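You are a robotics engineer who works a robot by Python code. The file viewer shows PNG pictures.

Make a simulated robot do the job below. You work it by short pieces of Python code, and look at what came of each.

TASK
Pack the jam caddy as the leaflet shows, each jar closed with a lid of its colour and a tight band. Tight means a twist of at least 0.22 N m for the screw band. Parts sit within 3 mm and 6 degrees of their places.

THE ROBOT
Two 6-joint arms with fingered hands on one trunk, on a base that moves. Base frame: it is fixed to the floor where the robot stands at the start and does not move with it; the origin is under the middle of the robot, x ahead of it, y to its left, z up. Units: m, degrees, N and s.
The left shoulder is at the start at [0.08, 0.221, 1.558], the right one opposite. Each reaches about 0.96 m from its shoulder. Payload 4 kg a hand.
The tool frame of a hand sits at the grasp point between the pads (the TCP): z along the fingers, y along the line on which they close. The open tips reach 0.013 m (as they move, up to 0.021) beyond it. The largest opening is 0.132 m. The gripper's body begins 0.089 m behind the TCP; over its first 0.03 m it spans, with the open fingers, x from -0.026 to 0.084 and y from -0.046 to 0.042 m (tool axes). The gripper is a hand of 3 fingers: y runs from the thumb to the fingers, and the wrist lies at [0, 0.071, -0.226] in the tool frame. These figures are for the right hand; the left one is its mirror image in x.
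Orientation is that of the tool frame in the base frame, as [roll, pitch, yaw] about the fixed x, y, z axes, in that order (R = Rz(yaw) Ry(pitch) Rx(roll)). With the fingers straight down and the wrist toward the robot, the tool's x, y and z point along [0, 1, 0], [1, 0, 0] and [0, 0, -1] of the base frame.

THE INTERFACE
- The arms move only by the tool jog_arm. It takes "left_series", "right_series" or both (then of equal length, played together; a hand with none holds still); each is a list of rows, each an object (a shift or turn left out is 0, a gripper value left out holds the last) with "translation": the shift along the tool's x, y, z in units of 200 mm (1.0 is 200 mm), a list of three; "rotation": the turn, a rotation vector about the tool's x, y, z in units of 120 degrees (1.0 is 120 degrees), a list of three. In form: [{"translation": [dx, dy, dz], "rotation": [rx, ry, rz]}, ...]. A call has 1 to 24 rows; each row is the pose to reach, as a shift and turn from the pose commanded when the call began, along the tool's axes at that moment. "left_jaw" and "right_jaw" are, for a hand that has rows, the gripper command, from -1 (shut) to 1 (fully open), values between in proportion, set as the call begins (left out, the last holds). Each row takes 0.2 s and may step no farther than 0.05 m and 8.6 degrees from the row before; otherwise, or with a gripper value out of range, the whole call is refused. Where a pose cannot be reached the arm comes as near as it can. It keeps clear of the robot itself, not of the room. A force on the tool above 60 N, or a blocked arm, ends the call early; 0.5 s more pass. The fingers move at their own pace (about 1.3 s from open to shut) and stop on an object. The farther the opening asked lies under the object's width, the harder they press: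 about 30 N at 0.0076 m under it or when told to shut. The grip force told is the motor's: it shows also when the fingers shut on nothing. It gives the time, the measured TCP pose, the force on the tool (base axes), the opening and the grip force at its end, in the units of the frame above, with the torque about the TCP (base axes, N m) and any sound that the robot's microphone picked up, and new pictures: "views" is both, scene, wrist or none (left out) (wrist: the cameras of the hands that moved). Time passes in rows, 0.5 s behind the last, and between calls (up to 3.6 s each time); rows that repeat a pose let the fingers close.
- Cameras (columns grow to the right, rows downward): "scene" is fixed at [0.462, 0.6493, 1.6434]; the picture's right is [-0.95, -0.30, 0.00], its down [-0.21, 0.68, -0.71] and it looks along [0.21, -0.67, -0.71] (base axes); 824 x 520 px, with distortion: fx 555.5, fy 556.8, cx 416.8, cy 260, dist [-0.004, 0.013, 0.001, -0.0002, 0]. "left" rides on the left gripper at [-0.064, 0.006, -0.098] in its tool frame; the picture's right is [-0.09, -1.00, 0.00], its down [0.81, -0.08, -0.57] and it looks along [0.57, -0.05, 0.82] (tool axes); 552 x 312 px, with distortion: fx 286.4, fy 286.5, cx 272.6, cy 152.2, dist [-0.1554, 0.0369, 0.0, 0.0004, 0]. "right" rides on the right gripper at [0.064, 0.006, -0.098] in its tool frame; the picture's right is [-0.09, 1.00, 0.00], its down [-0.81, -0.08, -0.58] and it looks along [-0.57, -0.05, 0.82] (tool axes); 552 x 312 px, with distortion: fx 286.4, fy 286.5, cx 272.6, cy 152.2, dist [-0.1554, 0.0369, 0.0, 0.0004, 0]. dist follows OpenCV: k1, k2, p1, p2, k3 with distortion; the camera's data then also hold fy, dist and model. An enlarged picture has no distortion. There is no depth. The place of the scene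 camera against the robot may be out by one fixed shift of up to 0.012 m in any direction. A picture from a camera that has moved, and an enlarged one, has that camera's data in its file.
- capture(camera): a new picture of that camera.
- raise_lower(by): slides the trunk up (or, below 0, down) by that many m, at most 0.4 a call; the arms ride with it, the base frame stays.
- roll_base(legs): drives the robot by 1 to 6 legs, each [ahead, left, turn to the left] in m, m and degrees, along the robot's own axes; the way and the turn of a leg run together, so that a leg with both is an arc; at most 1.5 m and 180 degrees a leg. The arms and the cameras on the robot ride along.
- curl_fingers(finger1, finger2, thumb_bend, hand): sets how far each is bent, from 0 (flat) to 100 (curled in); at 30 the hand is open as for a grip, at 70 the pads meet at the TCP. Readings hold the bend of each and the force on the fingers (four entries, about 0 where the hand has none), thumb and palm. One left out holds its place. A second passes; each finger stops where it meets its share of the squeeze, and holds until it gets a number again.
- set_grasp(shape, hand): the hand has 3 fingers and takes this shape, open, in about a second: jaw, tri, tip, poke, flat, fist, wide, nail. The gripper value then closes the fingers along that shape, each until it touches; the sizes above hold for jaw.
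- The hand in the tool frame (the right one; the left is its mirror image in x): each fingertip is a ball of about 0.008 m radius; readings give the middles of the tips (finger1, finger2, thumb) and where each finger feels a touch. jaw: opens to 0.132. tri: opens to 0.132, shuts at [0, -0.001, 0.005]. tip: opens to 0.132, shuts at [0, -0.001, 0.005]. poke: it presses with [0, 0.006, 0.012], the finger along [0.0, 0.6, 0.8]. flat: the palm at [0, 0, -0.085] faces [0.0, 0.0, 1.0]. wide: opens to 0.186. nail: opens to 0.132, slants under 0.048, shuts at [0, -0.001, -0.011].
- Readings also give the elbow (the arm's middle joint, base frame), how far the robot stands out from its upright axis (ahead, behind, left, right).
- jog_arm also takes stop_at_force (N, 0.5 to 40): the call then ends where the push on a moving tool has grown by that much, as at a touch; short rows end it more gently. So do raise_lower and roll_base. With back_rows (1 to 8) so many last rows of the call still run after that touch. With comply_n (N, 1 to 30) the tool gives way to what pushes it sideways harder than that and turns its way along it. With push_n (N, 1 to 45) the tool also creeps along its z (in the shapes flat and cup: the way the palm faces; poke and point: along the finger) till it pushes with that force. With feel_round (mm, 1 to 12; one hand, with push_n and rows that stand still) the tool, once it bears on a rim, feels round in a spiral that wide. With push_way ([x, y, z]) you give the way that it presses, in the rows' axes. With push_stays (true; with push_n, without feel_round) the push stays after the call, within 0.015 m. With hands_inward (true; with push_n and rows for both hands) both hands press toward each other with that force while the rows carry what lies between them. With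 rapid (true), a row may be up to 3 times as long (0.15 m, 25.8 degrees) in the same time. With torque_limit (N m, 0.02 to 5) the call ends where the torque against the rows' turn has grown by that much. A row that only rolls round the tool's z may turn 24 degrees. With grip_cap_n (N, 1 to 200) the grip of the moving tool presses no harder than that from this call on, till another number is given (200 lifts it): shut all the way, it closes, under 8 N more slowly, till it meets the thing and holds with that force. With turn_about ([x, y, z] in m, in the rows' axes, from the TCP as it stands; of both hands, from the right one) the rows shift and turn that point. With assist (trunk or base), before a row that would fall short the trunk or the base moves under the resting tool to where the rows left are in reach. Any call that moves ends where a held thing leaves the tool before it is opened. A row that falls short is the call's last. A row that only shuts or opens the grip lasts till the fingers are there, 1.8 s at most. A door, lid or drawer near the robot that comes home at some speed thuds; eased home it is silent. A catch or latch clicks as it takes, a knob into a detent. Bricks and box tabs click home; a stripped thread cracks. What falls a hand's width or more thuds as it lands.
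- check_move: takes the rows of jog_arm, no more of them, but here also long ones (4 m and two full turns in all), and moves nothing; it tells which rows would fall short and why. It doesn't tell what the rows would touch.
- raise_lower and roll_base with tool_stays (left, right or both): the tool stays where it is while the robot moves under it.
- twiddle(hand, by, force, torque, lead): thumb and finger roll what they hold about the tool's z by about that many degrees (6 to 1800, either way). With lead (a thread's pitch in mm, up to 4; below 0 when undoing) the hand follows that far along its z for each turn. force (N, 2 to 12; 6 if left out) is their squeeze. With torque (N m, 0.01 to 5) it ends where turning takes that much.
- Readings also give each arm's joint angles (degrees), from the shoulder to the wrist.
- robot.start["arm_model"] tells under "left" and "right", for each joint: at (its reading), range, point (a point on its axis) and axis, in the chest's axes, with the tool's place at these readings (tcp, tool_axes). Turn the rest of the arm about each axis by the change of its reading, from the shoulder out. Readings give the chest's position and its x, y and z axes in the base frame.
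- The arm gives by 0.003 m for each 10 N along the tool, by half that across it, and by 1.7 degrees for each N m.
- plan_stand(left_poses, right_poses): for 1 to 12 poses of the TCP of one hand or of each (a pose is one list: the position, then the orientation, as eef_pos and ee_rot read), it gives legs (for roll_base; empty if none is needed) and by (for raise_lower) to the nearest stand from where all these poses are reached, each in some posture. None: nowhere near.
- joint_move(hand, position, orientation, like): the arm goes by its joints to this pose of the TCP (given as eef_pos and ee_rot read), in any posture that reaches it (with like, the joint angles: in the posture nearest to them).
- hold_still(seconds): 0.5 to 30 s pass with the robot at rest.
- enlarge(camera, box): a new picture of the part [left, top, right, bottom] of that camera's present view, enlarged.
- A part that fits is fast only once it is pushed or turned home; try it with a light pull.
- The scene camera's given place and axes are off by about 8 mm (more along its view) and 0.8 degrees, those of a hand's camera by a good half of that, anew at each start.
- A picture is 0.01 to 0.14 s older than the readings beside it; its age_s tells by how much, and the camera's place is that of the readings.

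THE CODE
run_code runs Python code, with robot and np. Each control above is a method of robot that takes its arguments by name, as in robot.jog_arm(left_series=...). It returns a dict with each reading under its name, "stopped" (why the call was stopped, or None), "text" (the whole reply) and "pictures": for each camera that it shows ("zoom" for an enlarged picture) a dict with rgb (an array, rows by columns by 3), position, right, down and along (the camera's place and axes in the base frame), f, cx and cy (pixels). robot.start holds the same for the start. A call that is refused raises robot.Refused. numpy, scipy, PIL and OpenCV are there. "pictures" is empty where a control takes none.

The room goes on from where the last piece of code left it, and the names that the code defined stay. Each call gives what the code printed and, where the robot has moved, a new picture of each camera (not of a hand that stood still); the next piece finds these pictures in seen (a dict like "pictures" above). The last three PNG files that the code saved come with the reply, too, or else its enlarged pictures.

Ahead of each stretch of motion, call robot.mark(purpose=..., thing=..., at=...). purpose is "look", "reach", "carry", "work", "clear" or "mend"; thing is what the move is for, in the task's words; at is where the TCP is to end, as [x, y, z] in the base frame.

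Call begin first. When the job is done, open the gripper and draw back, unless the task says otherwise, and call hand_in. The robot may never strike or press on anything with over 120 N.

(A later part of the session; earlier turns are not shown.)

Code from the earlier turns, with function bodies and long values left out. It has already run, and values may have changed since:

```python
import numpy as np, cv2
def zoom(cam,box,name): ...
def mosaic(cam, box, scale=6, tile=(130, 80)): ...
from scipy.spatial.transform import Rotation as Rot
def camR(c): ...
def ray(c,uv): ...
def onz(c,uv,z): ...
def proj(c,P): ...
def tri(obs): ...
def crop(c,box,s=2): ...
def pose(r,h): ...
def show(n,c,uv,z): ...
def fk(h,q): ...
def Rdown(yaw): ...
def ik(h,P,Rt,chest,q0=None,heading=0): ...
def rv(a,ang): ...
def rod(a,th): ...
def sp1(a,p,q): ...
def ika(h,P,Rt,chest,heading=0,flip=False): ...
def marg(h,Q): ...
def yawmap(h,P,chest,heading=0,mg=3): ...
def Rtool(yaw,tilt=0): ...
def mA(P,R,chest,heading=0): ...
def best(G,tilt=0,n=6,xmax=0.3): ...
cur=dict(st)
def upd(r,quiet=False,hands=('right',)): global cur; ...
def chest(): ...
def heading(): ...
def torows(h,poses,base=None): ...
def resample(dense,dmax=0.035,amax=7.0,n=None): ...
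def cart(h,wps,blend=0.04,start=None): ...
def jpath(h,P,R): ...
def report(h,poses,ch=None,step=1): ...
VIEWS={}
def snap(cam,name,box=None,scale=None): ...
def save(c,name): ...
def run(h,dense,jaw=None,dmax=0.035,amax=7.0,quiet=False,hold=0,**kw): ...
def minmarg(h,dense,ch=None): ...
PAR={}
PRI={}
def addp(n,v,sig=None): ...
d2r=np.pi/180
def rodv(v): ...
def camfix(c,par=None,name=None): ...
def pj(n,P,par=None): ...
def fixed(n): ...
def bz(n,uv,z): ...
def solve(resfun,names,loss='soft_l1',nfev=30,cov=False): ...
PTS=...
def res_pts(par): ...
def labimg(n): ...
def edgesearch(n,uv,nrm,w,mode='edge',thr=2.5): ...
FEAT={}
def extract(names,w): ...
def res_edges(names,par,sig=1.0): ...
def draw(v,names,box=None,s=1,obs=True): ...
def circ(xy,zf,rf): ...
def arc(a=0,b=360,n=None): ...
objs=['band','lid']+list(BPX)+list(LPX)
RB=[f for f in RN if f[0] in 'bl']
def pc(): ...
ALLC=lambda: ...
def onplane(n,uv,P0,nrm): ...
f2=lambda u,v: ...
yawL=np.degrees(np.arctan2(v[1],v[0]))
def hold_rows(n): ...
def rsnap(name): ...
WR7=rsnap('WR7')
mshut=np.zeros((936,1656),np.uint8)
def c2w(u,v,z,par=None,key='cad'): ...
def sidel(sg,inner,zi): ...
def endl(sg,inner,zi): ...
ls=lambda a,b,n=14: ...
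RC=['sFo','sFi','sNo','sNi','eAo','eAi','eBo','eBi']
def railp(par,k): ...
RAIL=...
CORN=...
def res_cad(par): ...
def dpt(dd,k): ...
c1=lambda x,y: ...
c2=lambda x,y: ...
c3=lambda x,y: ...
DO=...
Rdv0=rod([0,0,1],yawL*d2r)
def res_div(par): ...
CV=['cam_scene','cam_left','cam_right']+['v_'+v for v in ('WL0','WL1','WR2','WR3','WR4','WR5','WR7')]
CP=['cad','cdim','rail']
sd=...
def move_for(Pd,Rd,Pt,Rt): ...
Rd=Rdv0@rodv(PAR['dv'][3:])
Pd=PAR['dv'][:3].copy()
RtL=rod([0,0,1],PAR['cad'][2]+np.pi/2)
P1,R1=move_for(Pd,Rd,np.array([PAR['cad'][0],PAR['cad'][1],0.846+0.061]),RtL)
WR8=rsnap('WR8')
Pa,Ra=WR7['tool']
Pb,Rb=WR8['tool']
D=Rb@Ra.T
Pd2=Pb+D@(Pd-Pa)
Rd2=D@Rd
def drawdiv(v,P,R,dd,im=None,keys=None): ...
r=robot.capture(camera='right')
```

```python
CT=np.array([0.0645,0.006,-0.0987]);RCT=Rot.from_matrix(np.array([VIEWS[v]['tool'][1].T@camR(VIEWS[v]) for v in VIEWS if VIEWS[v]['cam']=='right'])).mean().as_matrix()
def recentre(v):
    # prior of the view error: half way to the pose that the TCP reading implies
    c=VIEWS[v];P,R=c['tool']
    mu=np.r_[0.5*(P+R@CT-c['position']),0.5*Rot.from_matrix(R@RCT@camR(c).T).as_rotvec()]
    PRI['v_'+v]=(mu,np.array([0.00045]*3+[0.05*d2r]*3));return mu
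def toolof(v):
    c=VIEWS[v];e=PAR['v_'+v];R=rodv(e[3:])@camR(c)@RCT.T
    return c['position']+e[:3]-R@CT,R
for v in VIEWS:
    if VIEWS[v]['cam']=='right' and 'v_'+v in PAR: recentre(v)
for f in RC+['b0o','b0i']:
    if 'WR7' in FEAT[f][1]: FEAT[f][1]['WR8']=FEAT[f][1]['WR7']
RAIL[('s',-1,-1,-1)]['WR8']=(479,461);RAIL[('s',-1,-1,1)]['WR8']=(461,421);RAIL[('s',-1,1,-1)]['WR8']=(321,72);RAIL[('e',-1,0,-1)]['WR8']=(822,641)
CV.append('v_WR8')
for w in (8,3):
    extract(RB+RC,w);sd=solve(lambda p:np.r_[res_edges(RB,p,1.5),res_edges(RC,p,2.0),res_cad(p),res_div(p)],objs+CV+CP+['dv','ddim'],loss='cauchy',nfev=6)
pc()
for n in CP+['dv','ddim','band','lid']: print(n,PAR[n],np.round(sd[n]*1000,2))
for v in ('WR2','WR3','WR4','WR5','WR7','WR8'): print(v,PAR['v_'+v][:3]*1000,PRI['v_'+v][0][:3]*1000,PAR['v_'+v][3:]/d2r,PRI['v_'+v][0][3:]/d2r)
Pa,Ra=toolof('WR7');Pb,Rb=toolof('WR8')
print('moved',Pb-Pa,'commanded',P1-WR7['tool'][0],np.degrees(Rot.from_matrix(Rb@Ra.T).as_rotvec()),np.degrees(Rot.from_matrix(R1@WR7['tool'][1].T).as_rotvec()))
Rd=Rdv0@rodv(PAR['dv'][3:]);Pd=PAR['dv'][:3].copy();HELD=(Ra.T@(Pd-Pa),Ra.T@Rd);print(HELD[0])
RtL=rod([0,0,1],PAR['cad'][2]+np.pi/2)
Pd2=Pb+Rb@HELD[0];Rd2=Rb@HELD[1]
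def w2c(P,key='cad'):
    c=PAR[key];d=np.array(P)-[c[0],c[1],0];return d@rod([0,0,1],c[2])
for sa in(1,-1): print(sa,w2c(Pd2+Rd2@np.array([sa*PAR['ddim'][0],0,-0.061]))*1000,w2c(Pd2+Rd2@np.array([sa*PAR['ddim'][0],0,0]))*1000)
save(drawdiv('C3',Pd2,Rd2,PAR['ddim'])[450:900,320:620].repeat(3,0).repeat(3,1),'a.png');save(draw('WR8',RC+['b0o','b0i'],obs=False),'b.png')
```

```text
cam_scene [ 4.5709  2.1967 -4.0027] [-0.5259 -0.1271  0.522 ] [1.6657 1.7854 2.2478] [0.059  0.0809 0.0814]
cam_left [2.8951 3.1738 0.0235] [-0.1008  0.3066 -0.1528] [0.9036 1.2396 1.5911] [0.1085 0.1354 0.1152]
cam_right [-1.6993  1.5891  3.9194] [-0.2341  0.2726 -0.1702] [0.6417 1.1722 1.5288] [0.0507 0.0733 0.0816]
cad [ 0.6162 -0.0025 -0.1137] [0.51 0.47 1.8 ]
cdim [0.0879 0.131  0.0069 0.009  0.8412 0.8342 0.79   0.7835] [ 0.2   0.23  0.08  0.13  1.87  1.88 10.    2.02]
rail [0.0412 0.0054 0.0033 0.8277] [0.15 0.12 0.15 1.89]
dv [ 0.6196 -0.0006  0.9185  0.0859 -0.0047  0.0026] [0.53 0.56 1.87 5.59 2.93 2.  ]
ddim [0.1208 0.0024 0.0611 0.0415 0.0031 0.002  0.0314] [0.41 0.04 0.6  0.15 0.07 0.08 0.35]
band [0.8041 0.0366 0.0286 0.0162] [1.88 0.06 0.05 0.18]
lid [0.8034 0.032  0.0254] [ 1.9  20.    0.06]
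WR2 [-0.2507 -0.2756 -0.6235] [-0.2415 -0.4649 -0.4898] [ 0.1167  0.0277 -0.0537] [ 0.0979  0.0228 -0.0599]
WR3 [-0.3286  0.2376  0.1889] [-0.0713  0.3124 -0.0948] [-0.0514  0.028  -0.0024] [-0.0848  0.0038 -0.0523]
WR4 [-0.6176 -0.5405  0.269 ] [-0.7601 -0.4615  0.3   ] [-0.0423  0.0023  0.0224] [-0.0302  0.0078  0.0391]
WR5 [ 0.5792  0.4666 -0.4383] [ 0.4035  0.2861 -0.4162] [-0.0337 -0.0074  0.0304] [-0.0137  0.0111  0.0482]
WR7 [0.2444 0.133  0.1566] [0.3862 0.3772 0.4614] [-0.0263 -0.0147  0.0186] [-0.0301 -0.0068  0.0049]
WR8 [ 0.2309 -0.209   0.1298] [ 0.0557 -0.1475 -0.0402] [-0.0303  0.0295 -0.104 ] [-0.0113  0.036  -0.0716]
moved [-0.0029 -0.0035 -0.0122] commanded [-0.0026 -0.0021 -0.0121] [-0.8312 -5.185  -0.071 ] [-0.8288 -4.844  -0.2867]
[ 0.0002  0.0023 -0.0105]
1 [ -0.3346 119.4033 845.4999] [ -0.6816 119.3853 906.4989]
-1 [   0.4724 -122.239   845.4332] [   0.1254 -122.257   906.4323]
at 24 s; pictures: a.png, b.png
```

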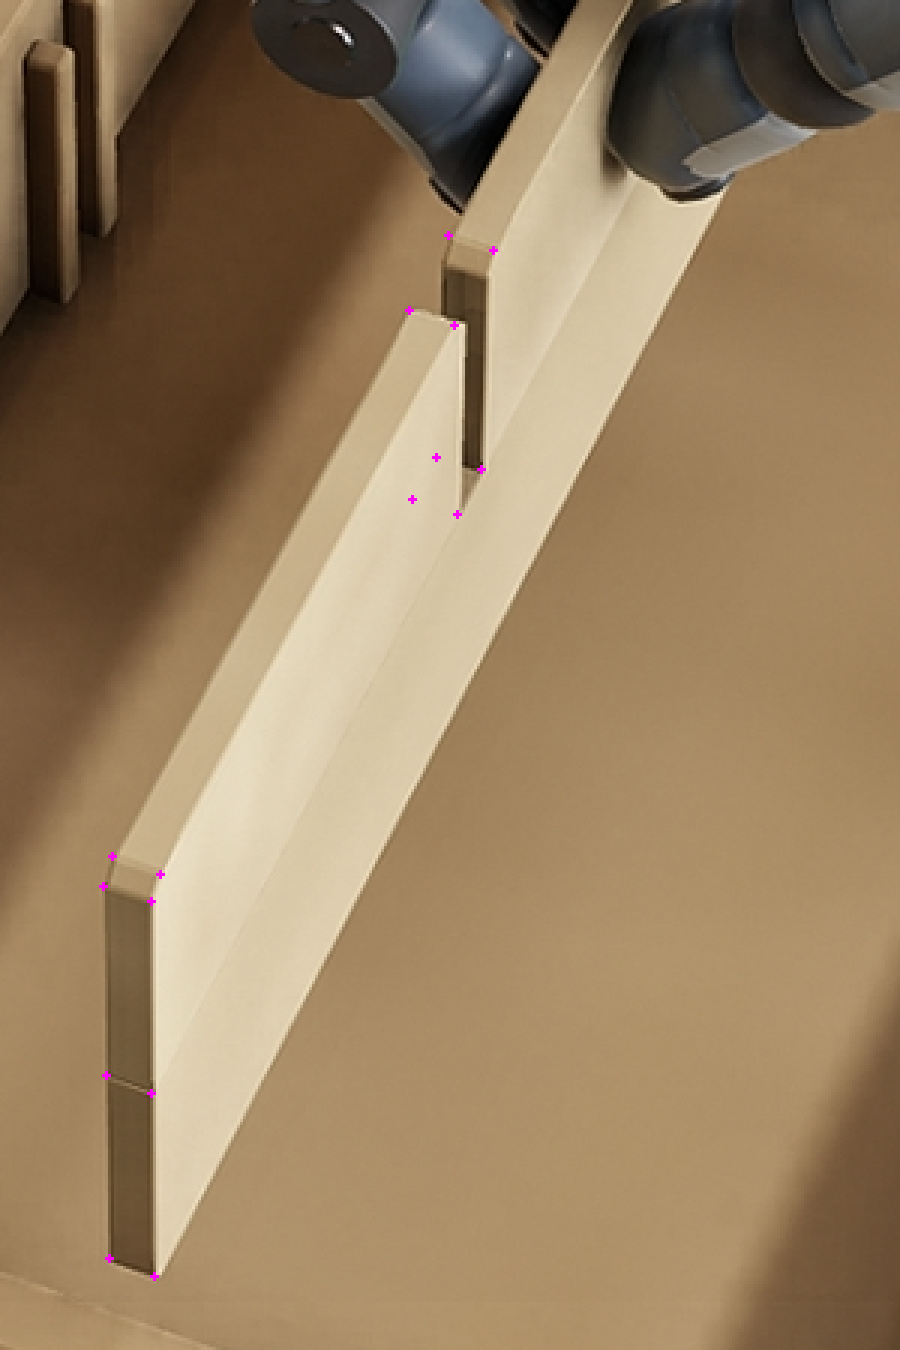

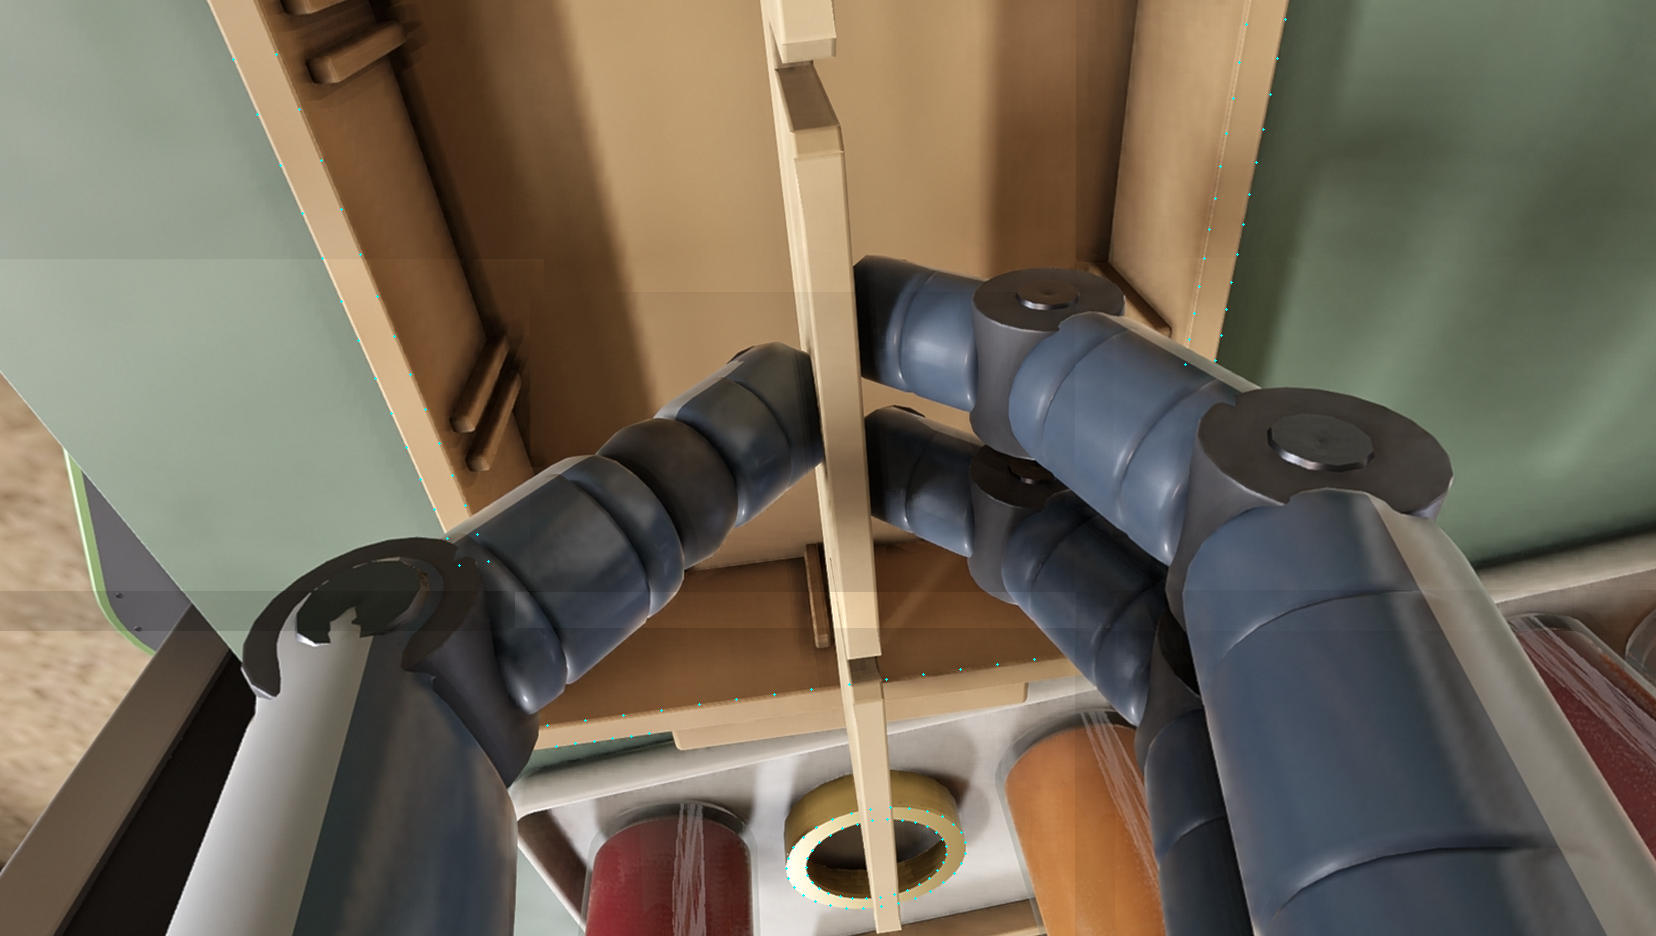

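```python
def relrows(D_R,dP,Pref,Rref):
    return dict(translation=[float(x) for x in Rref.T@dP/0.2],rotation=[float(x) for x in np.degrees(Rot.from_matrix(Rref.T@D_R@Rref).as_rotvec())/120])
def rel(h,steps,ref=None,quiet=False,**kw):
    # steps: list of (dP world, world rotation matrix)
    Rref=(pose(cur,h) if ref is None else ref)[1]
    rows=[relrows(D,np.array(dP,float),None,Rref) for dP,D in steps]
    r=upd(robot.jog_arm(**{h+'_series':rows},**kw),hands=(h,),quiet=quiet)
    ex=[l for l in r['text'].split('\n') if not l.startswith(('left','right','time_s','trunk','robot x','stands','chest'))]
    if ex: print('   ',ex)
    return r
def corr(Pt,Rt,tool,held):
    Pb,Rb=tool;Pd=Pb+Rb@held[0];D=Rt@(Rb@held[1]).T
    return Pt+D@(Pb-Pd)-Pb,D
dP,D=corr(np.array([PAR['cad'][0],PAR['cad'][1],Pd2[2]]),RtL,(Pb,Rb),HELD);print(dP,np.degrees(Rot.from_matrix(D).as_rotvec()))
Z=np.array([0,0,1.0])
r=rel('right',[(dP-Z*dz,D) for dz in (0.0005,0.002,0.005,0.009,0.0125,0.0145)],ref=(Pb,Rb),stop_at_force=2.5)
def locate(v,feats,ws=(9,4,3),extra=None,sig=2.0):
    PAR['v_'+v]=recentre(v).copy()
    for w in ws:
        def rs(p):
            out=[]
            for fn,t in feats.items():
                t_,e,nrm=OB[fn]
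                if len(t_): out.append(((pj(v,FEAT[fn][0](p,t_),p)-e)*nrm).sum(1)/sig)
            return np.concatenate(out)
        OB={}
        for fn,t in feats.items():
            fun=FEAT[fn][0];uv=pj(v,fun(PAR,t));d=pj(v,fun(PAR,t+1e-4))-uv;d/=np.linalg.norm(d,axis=1)[:,None];nrm=np.stack([-d[:,1],d[:,0]],1)
            e,ok=edgesearch(v,uv,nrm,w,FEAT[fn][2]);OB[fn]=(t[ok],e[ok],nrm[ok])
        s=solve(rs,['v_'+v],loss='cauchy',nfev=8)
    rr=rs(PAR)*sig
    print(v,'corr',np.round(PAR['v_'+v][:3]*1000,2),'prior',np.round(PRI['v_'+v][0][:3]*1000,2),'n',len(rr),'med',round(np.median(np.abs(rr)),2))
    return toolof(v)
WR9=rsnap('WR9');WR9['mask']=mshut;C4=snap('scene','C4',[355,205,520,400])
F7={f:FEAT[f][1]['WR7'] for f in RC+['b0o','b0i'] if 'WR7' in FEAT[f][1]}
Pc,Rc=locate('WR9',F7);print('moved',Pc-Pb)
Pd3=Pc+Rc@HELD[0];Rd3=Rc@HELD[1]
for sa in(1,-1): print(sa,w2c(Pd3+Rd3@np.array([sa*PAR['ddim'][0],0,-0.061]))*1000,w2c(Pd3+Rd3@np.array([sa*PAR['ddim'][0],0,0]))*1000)
save(drawdiv('C4',Pd3,Rd3,PAR['ddim'])[450:900,320:620].repeat(3,0).repeat(3,1),'a.png');save(WR9,'b.png')
```

```text
[0.0004 0.0014 0.    ] [ 0.0207  0.3256 -0.1913]
t 25.6 stop None
  right [0.6148, -0.0023, 0.8816] [174.8, 0.1, 83.4] F [-0.4, -2.0, -0.7] T [-0.01, -0.03, 0.01] w 0.0021 g 30.2 q [9.8, 36.5, 0.0, 55.3, 30.9, -109.0, 64.0]
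WR9 corr [ 0.39  0.9  -0.11] prior [-0.21  0.29  0.16] n 99 med 0.27
moved [ 0.0012  0.0021 -0.0147]
1 [  0.7272 121.5963 830.8692] [  0.4712 121.5638 891.8687]
-1 [   1.253  -120.0467  830.7426] [   0.997  -120.0793  891.7421]
at 26 s; pictures: scene, right, a.png, b.png
```

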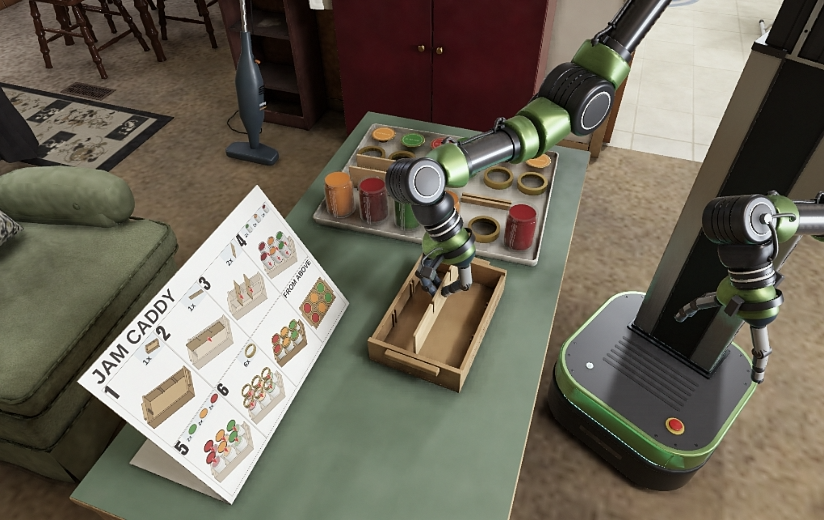

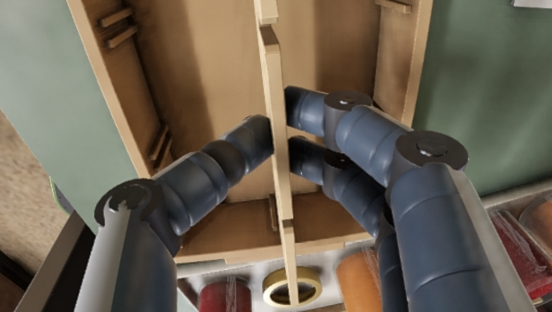

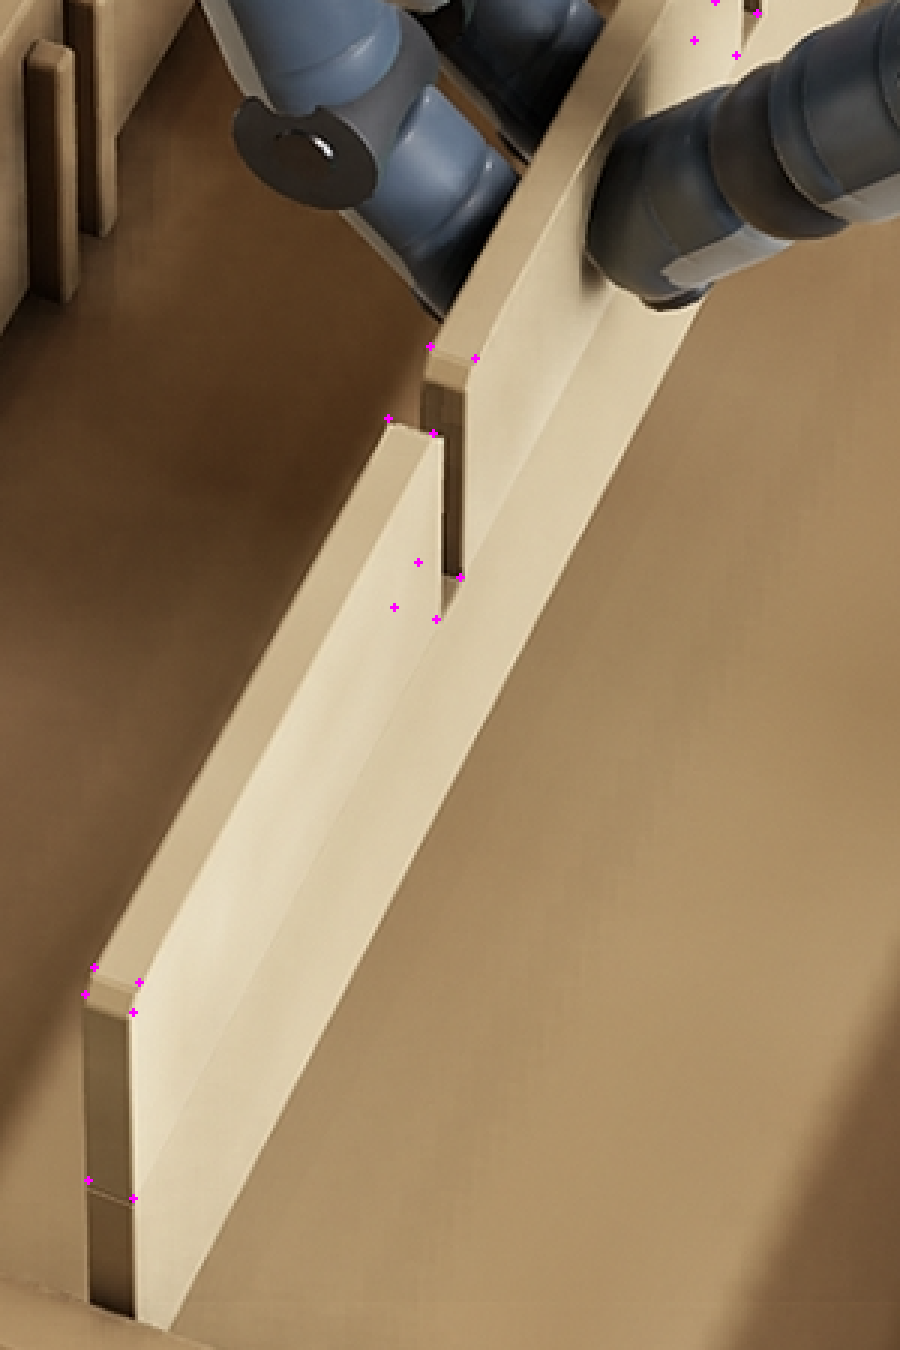

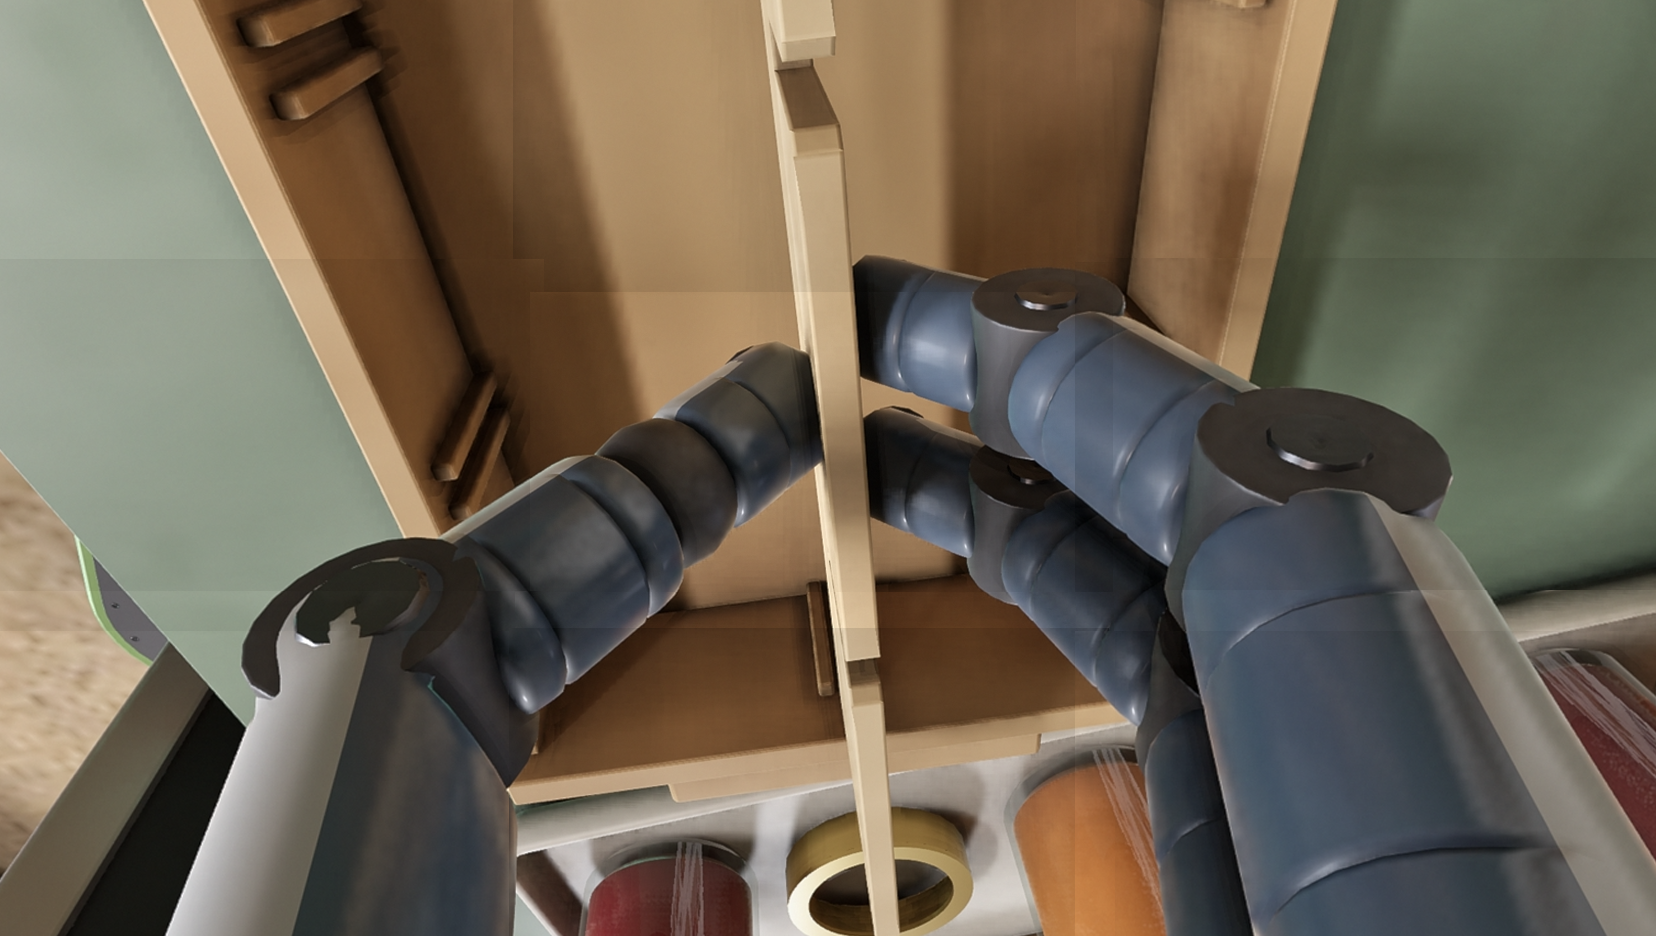

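```python
dP=np.array([-0.0008,-0.0007,0]);D=rod([0,0,1],-0.1*d2r)
r=rel('right',[(dP-Z*dz,D) for dz in (0.0002,0.001,0.0025,0.004,0.006,0.009,0.013,0.018,0.023,0.028,0.033,0.037,0.040,0.042,0.044,0.046)],ref=(Pc,Rc),stop_at_force=3.5)
WR10=rsnap('WR10');WR10['mask']=mshut;C5=snap('scene','C5',[355,205,520,400])
save(C5,'a.png');save(WR10,'b.png')
```

```text
t 28.0 stop stopped in row 10 (right hand): the force on the tool changed by as much as was asked; the commanded pose now lies on the row's line, as far along as the tool got
  right [0.6159, -0.0025, 0.8676] [175.1, 0.0, 83.1] F [-0.8, 1.2, 0.7] T [-0.15, 0.02, 0.02] w 0.002 g 29.6 q [9.9, 36.7, 0.0, 52.7, 30.8, -106.9, 63.1]
    ["stopped in row 10 (right hand): the force on the tool changed by as much as was asked; the commanded pose now lies on the row's line, as far along as the tool got"]
at 28 s; pictures: scene, right, a.png, b.png
```

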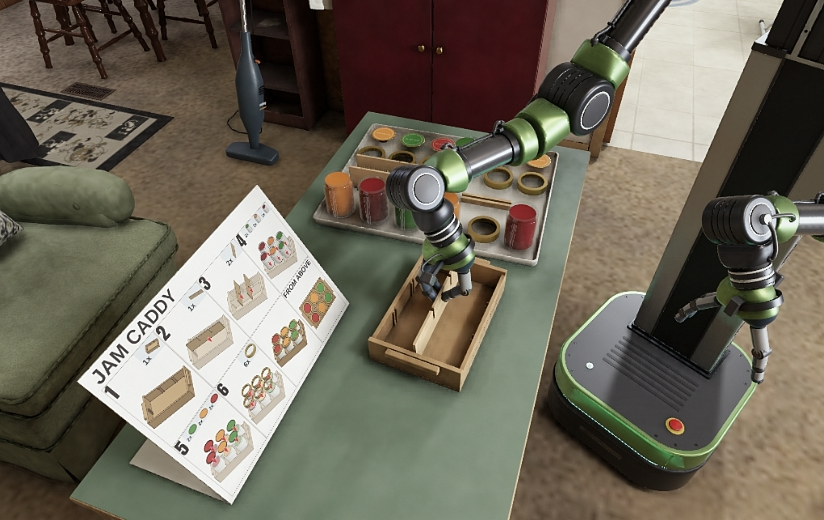

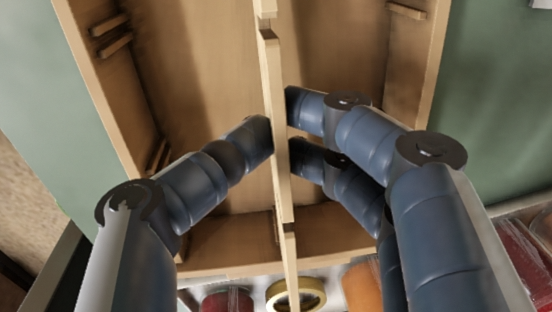

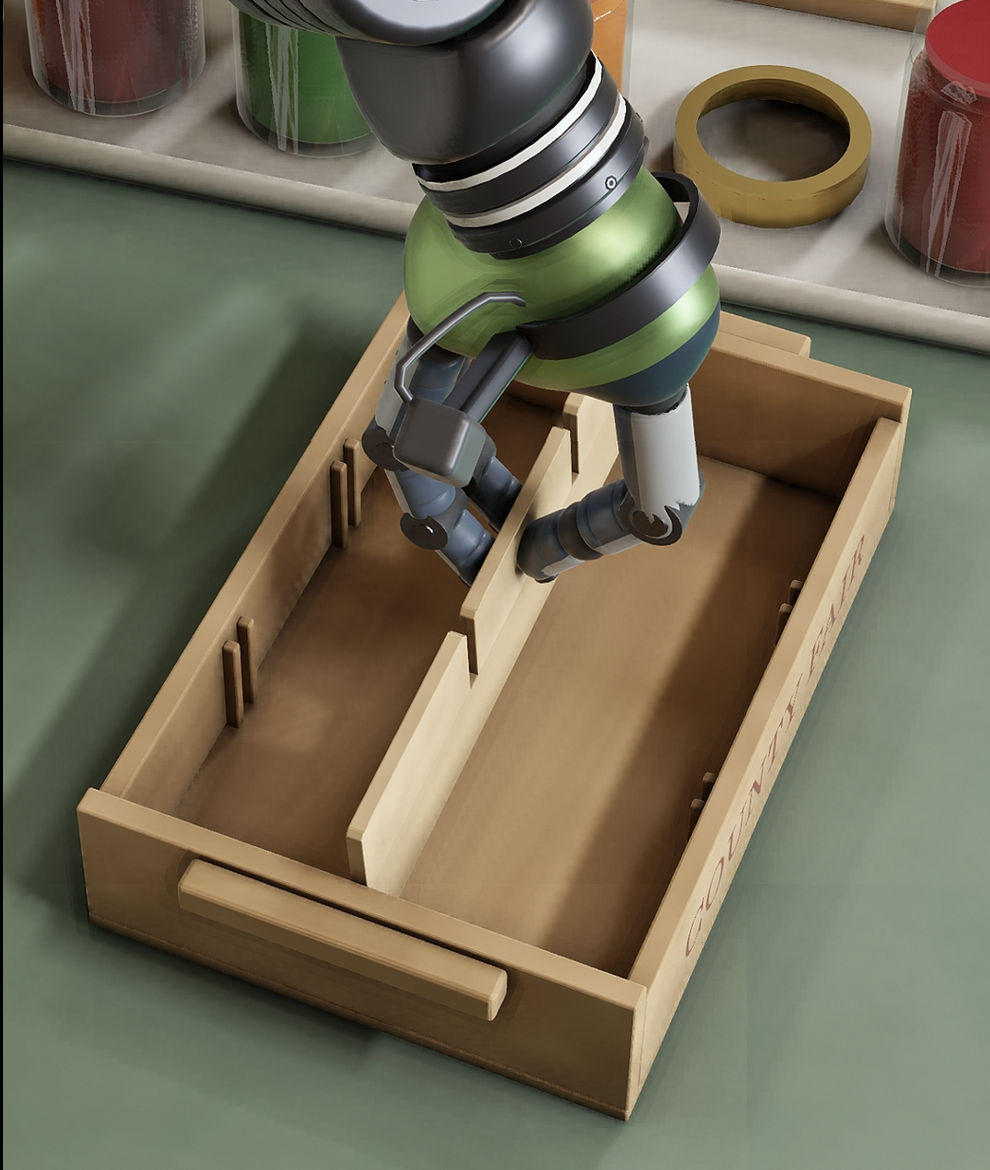

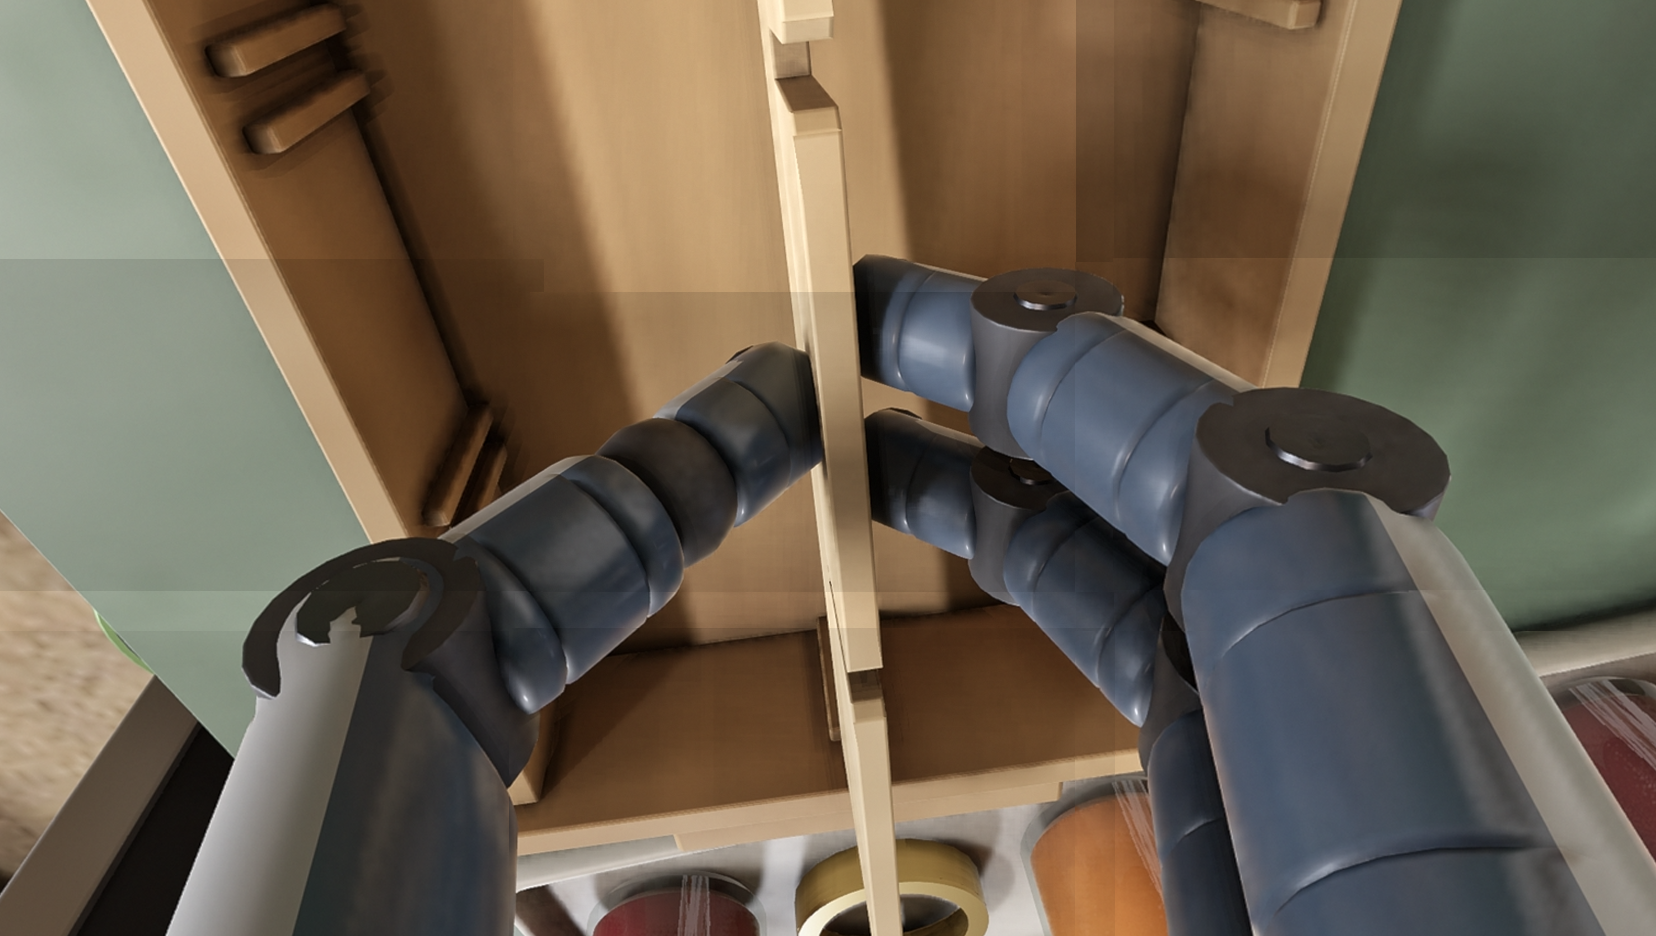

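```python
PAR['cad0']=PAR['cad'].copy()
def fitfeats(vf,names,ws=(6,3,2),sig=1.0,extra=None,verbose=True):
    # vf: {view:{feature:t}}
    for w in ws:
        OB={}
        for v,feats in vf.items():
            for fn,t in feats.items():
                fun=FEAT[fn][0];uv=pj(v,fun(PAR,t));d=pj(v,fun(PAR,t+1e-4))-uv;d/=np.linalg.norm(d,axis=1)[:,None];nrm=np.stack([-d[:,1],d[:,0]],1)
                e,ok=edgesearch(v,uv,nrm,w,FEAT[fn][2]);OB[v,fn]=(t[ok],e[ok],nrm[ok])
        def rs(p):
            out=[((pj(v,FEAT[fn][0](p,t_),p)-e)*nrm).sum(1)/sig for (v,fn),(t_,e,nrm) in OB.items() if len(t_)]
            if extra: out.append(extra(p))
            return np.concatenate(out)
        s=solve(rs,names,loss='cauchy',nfev=10)
    rr=rs(PAR)*sig
    if verbose: print('fit n',len(rr),'med',round(np.median(np.abs(rr)),2),{n:np.round(s[n]*1000,2).tolist() for n in names if not n.startswith('v_')})
    return OB
def shiftof(a,b,box,rng=12):
    l,t,r_,b_=box;A=cv2.cvtColor(a,cv2.COLOR_RGB2GRAY).astype(np.float32);B=cv2.cvtColor(b,cv2.COLOR_RGB2GRAY).astype(np.float32)
    hp=lambda X:cv2.GaussianBlur(X,(0,0),0.8)-cv2.GaussianBlur(X,(0,0),4)
    m=cv2.matchTemplate(hp(B)[t-rng:b_+rng,l-rng:r_+rng],hp(A)[t:b_,l:r_],cv2.TM_CCOEFF_NORMED)
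    y,x=np.unravel_index(m.argmax(),m.shape);o=[float(x-rng),float(y-rng)]
    if 0<x<2*rng and 0<y<2*rng:
        o[0]+=0.5*(m[y,x-1]-m[y,x+1])/(m[y,x-1]-2*m[y,x]+m[y,x+1]);o[1]+=0.5*(m[y-1,x]-m[y+1,x])/(m[y-1,x]-2*m[y,x]+m[y+1,x])
    return np.array(o),m.max()
def caddy_shift(v,ref='C2',use=None,rng=12):
    # track corners of the caddy against the reference picture (same box)
    cd=PAR['cdim'];pts=[(cd[0],cd[1],cd[4]),(-cd[0],cd[1],cd[4]),(-cd[0],-cd[1],cd[4]),(-cd[0],cd[1],cd[7]),(-0.048,cd[1]+0.01,cd[4]-0.005),(0.048,cd[1]+0.01,cd[4]-0.005)]
    ob=[]
    for q in pts:
        u=pj(ref,c2w(*q,key='cad0'));x,y=int(u[0]),int(u[1])
        s,sc=shiftof(VIEWS[ref]['rgb'],VIEWS[v]['rgb'],[x-16,y-16,x+16,y+16],rng)
        if sc>0.7: ob.append((q,u+s))
    def rs(p): return np.concatenate([(pj(v,c2w(*q,par=p),p)-uv)/0.4 for q,uv in ob])
    solve(rs,['cad'],loss='cauchy');print('caddy',len(ob),(PAR['cad']-PAR['cad0'])*[1000,1000,1/d2r],np.round(np.abs(rs(PAR)*0.4).max(),2))
caddy_shift('C4');caddy_shift('C5')
Pe,Re=locate('WR10',F7);print('moved',Pe-Pc,np.degrees(Rot.from_matrix(Re@Rc.T).as_rotvec()))
save(np.hstack([crop(C5,[325,800,405,990],5),crop(C5,[430,580,510,770],5),crop(C5,[535,370,615,560],5)]),'a.png')
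save(np.hstack([crop(WR10,[740,0,880,200],5),crop(WR10,[790,600,930,800],5)]),'b.png')
```

```text
caddy 6 [0.0019 0.0048 0.001 ] 0.02
caddy 6 [-0.2516 -1.2905 -0.0426] 0.45
WR10 corr [-0.69  0.34  0.32] prior [ 0.01 -0.14  0.08] n 80 med 0.43
moved [-0.0006  0.     -0.0133] [ 0.0938  0.3843 -0.3357]
at 28 s; pictures: a.png, b.png
```

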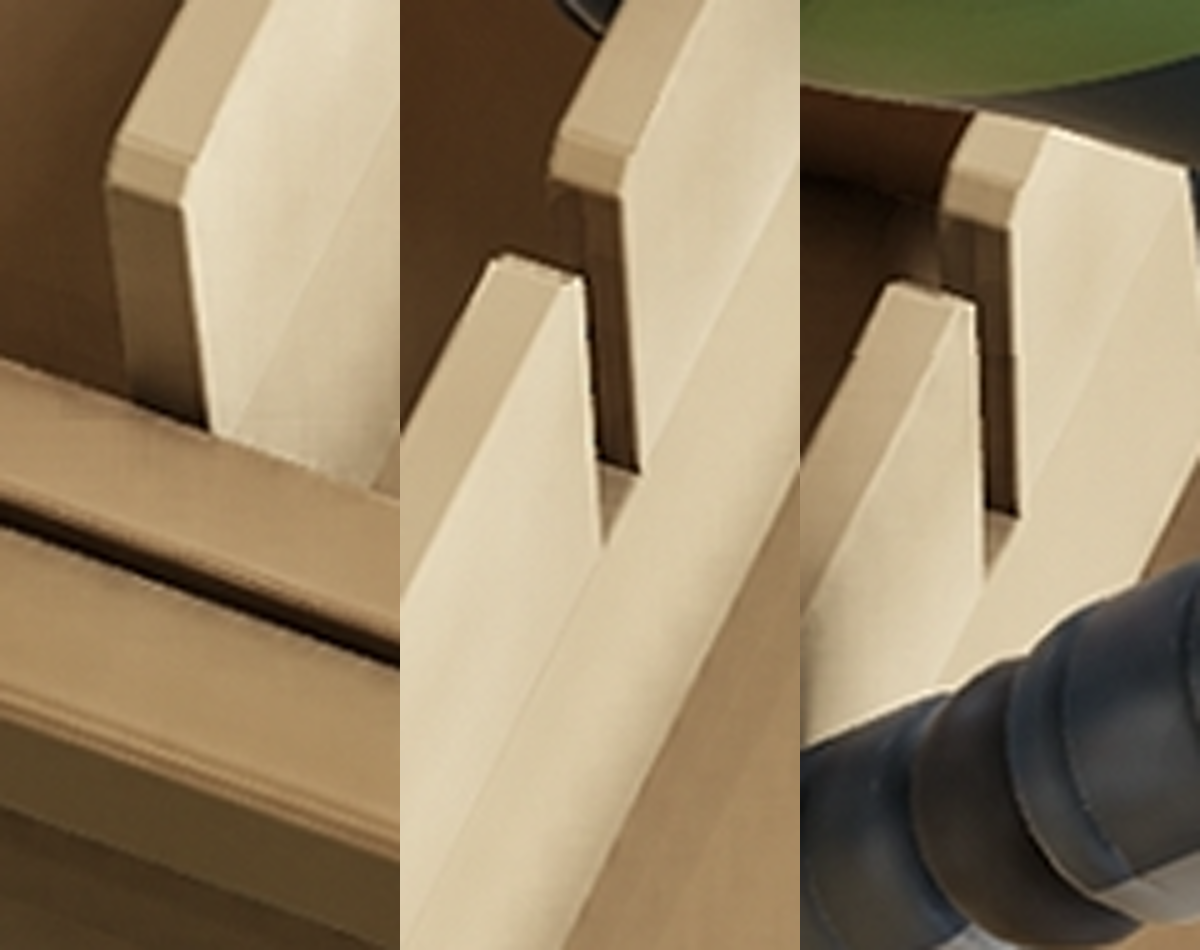

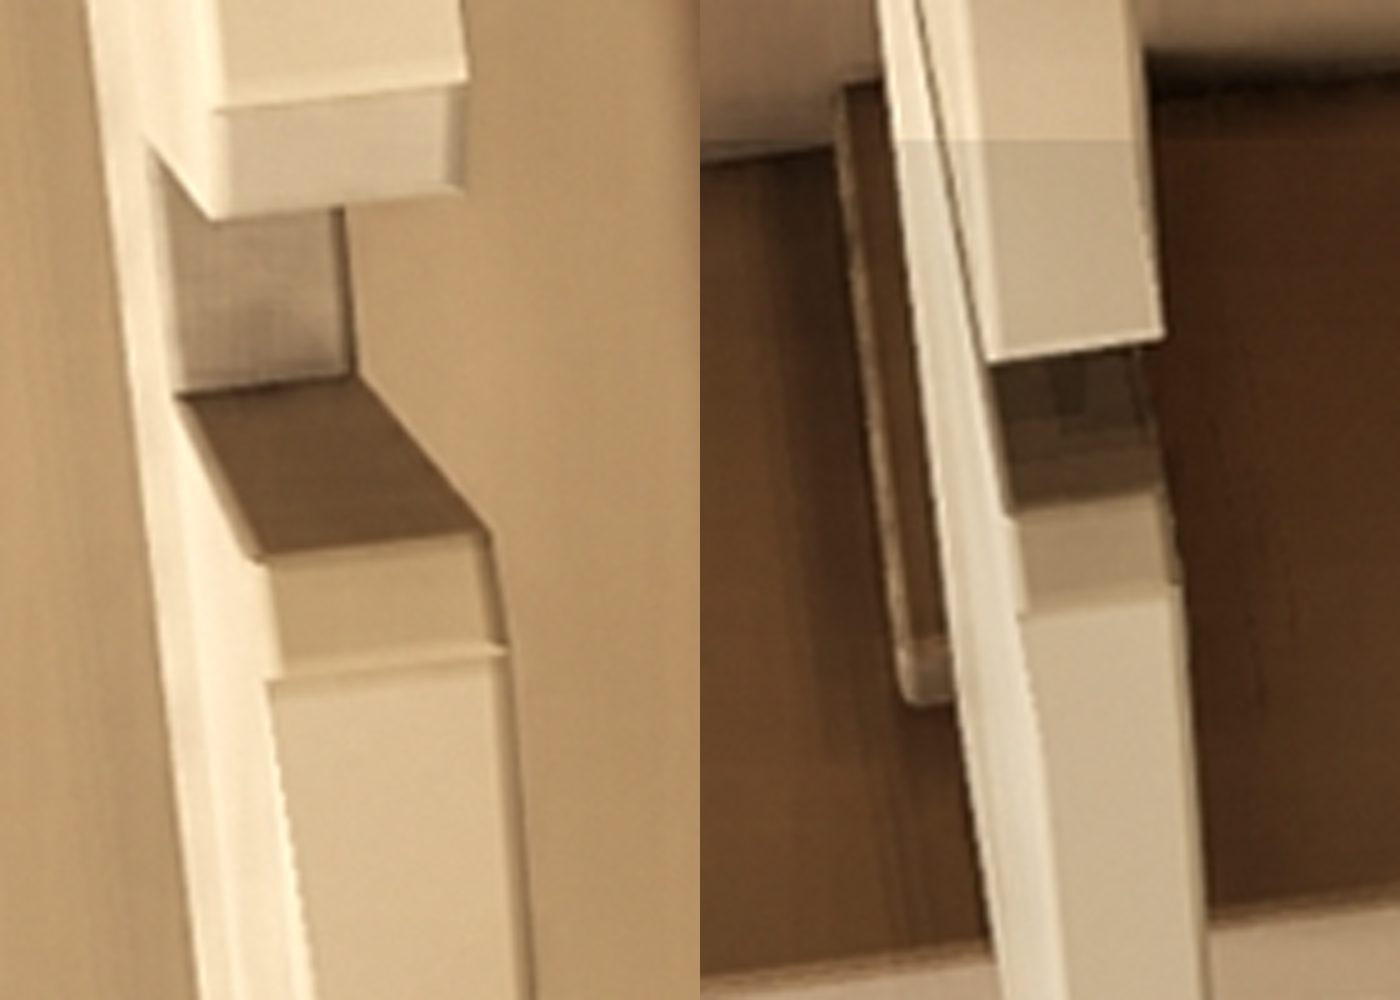

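```python
def cc(ox,oy,s,xo=0): return lambda x,y:(ox+(x-xo+.5)/s-.5,oy+(y+.5)/s-.5)
c1=cc(325,800,5);c2=cc(430,580,5,400);c3=cc(535,370,5,800);w1=cc(740,0,5);w2=cc(790,600,5,700)
DO={'C5':{('endtop',1,-1):c1(119,132),('endtop',1,1):c1(198,153),('endch',1,-1):c1(106,181),('endch',1,1):c1(184,207),
('intop',1,-1):c2(561,130),('intop',1,1):c2(634,154),('inch',1,-1):c2(549,175),('inch',1,1):c2(622,198),('inbot',1,1):c2(641,477),('outbot',1,1):c2(603,548),('outtop',1,-1):c2(491,263),('outtop',1,1):c2(562,284),
('outtop',-1,-1):c3(954,166),('outtop',-1,1):c3(1023,186),('outch',-1,-1):c3(941,210),('outch',-1,1):c3(1011,230),('intop',-1,-1):c3(887,285),('intop',-1,1):c3(956,304),('outbot',-1,1):c3(1019,519),('inbot',-1,1):c3(986,578)},
'WR10':{('outtop',1,1):w1(211,110),('outtop',1,-1):w1(468,80),('outch',1,1):w1(211,220),('outch',1,-1):w1(467,192),('intop',1,1):w1(266,682),('intop',1,-1):w1(510,652),('inch',1,1):w1(256,558),('inch',1,-1):w1(492,532),('inbot',1,1):w1(176,398),('inbot',1,-1):w1(358,375),('intop',-1,1):w2(990,360),('intop',-1,-1):w2(1164,335),('outtop',-1,1):w2(1018,618),('outtop',-1,-1):w2(1183,597)}}
PAR['dv']=np.array([0.616,-0.002,0.877,0,0.07,0]);PRI['dv']=(PAR['dv'].copy(),PRI['dv'][1])
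OB=fitfeats({'WR10':F7},['v_WR10','dv'],ws=(4,3),sig=2.0,extra=res_div)
print(np.round(res_div(PAR),1))
Rd=Rdv0@rodv(PAR['dv'][3:]);Pd=PAR['dv'][:3].copy();print(Pd,PAR['dv'][3:]/d2r)
for sa in(1,-1): print(sa,w2c(Pd+Rd@np.array([sa*PAR['ddim'][0],0,-0.061]))*1000,w2c(Pd+Rd@np.array([sa*PAR['ddim'][0],0,0]))*1000)
Pe,Re=toolof('WR10');print(w2c(Pe))
```

```text
fit n 148 med 0.53 {'dv': [0.08, 0.18, 0.19, 3.92, 2.42, 1.2]}
[-0.3  0.2 -0.8  1.2 -0.1 -0.2 -0.5 -0.  -0.5 -0.7 -0.5 -0.7 -0.5 -0.7 -0.5 -0.5 -0.4 -1.3 -0.7  0.2 -0.1 -0.8  0.3 -0.3 -0.5 -0.8 -0.3 -0.6 -0.2 -0.9 -0.2
 -0.7  0.4 -0.5  0.7 -0.1 -0.2 -1.5 -0.8  0.9  0.2 -0.2 -1.3  0.2  1.1 -0.2 -1.6  0.   0.7 -0.5 -1.1 -0.  -0.6  0.1 -1.4  0.  -0.1  1.  -0.5  1.4  0.5 -0.5
 -1.1 -0.1  0.1 -0.7 -1.  -0.9]
[ 0.6164 -0.0003  0.8785] [ 1.055   5.5864 -0.7704]
1 [  0.1561 117.8822 806.0204] [  1.3013 123.8154 866.7204]
-1 [  -2.2177 -122.5993  829.5713] [  -1.0725 -116.6661  890.2713]
[-0.0012  0.0019  0.8678]
at 28 s; pictures: none, as the robot has not moved
```

```python
RtL=rod([0,0,1],PAR['cad'][2]+np.pi/2);hl=PAR['ddim'][0]
HELD=(Re.T@(Pd-Pe),Re.T@Rd)
Rt=RtL@rod([0,1,0],2.5*d2r);Pt=c2w(0.0,-0.1213,0.8288)-Rt@np.array([-hl,0,-0.061])
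dP,D=corr(Pt,Rt,(Pe,Re),HELD);rvv=Rot.from_matrix(D).as_rotvec();print(dP,rvv/d2r)
print(ika('right',Pe+dP,D@Re,chest(),heading())[0])
robot.mark(purpose='mend',thing='long divider (its far end caught on a rail)',at=[float(x) for x in Pe+dP])
r=rel('right',[(dP*u,rodv(rvv*u)) for u in (0.2,0.45,0.7,0.9,1.0)],ref=(Pe,Re),stop_at_force=6)
WR11=rsnap('WR11');WR11['mask']=mshut;C6=snap('scene','C6',[355,205,520,400])
caddy_shift('C6');Pf,Rf=locate('WR11',F7);print('moved',Pf-Pe,np.degrees(Rot.from_matrix(Rf@Re.T).as_rotvec()))
Pd4=Pf+Rf@HELD[0];Rd4=Rf@HELD[1]
for sa in(1,-1): print(sa,w2c(Pd4+Rd4@np.array([sa*hl,0,-0.061]))*1000,w2c(Pd4+Rd4@np.array([sa*hl,0,0]))*1000)
save(drawdiv('C6',Pd4,Rd4,PAR['ddim'])[330:900,320:640].repeat(2,0).repeat(2,1),'a.png')
save(crop(dict(rgb=drawdiv('WR11',Pd4,Rd4,PAR['ddim'])),[740,550,960,850],4),'b.png')
```

```text
[-0.     -0.0009  0.0059] [ 2.9496 -1.3795  0.6374]
[  10.638    34.0333    0.       57.665    31.2257 -107.031    61.6128]
t 29.4 stop None
  right [0.6154, -0.0034, 0.872] [174.3, -3.0, 83.4] F [-0.5, 0.4, -2.5] T [-0.15, 0.03, -0.04] w 0.0023 g 29.8 q [10.3, 33.7, 0.0, 58.7, 31.5, -107.3, 62.2]
caddy 1 [ 0.4582 -1.9807  0.1231] 0.0
WR11 corr [-0.48  0.23 -0.61] prior [ 0.75  0.19 -0.13] n 43 med 0.81
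moved [-0.0015 -0.0019  0.0039] [ 2.9281 -1.0998  0.4077]
1 [ -1.6522 119.5783 816.1569] [ -1.3349 122.2937 877.0956]
-1 [  -3.2365 -121.8203  826.9219] [  -2.9191 -119.1049  887.8606]
at 29 s; pictures: scene, right, a.png, b.png
```

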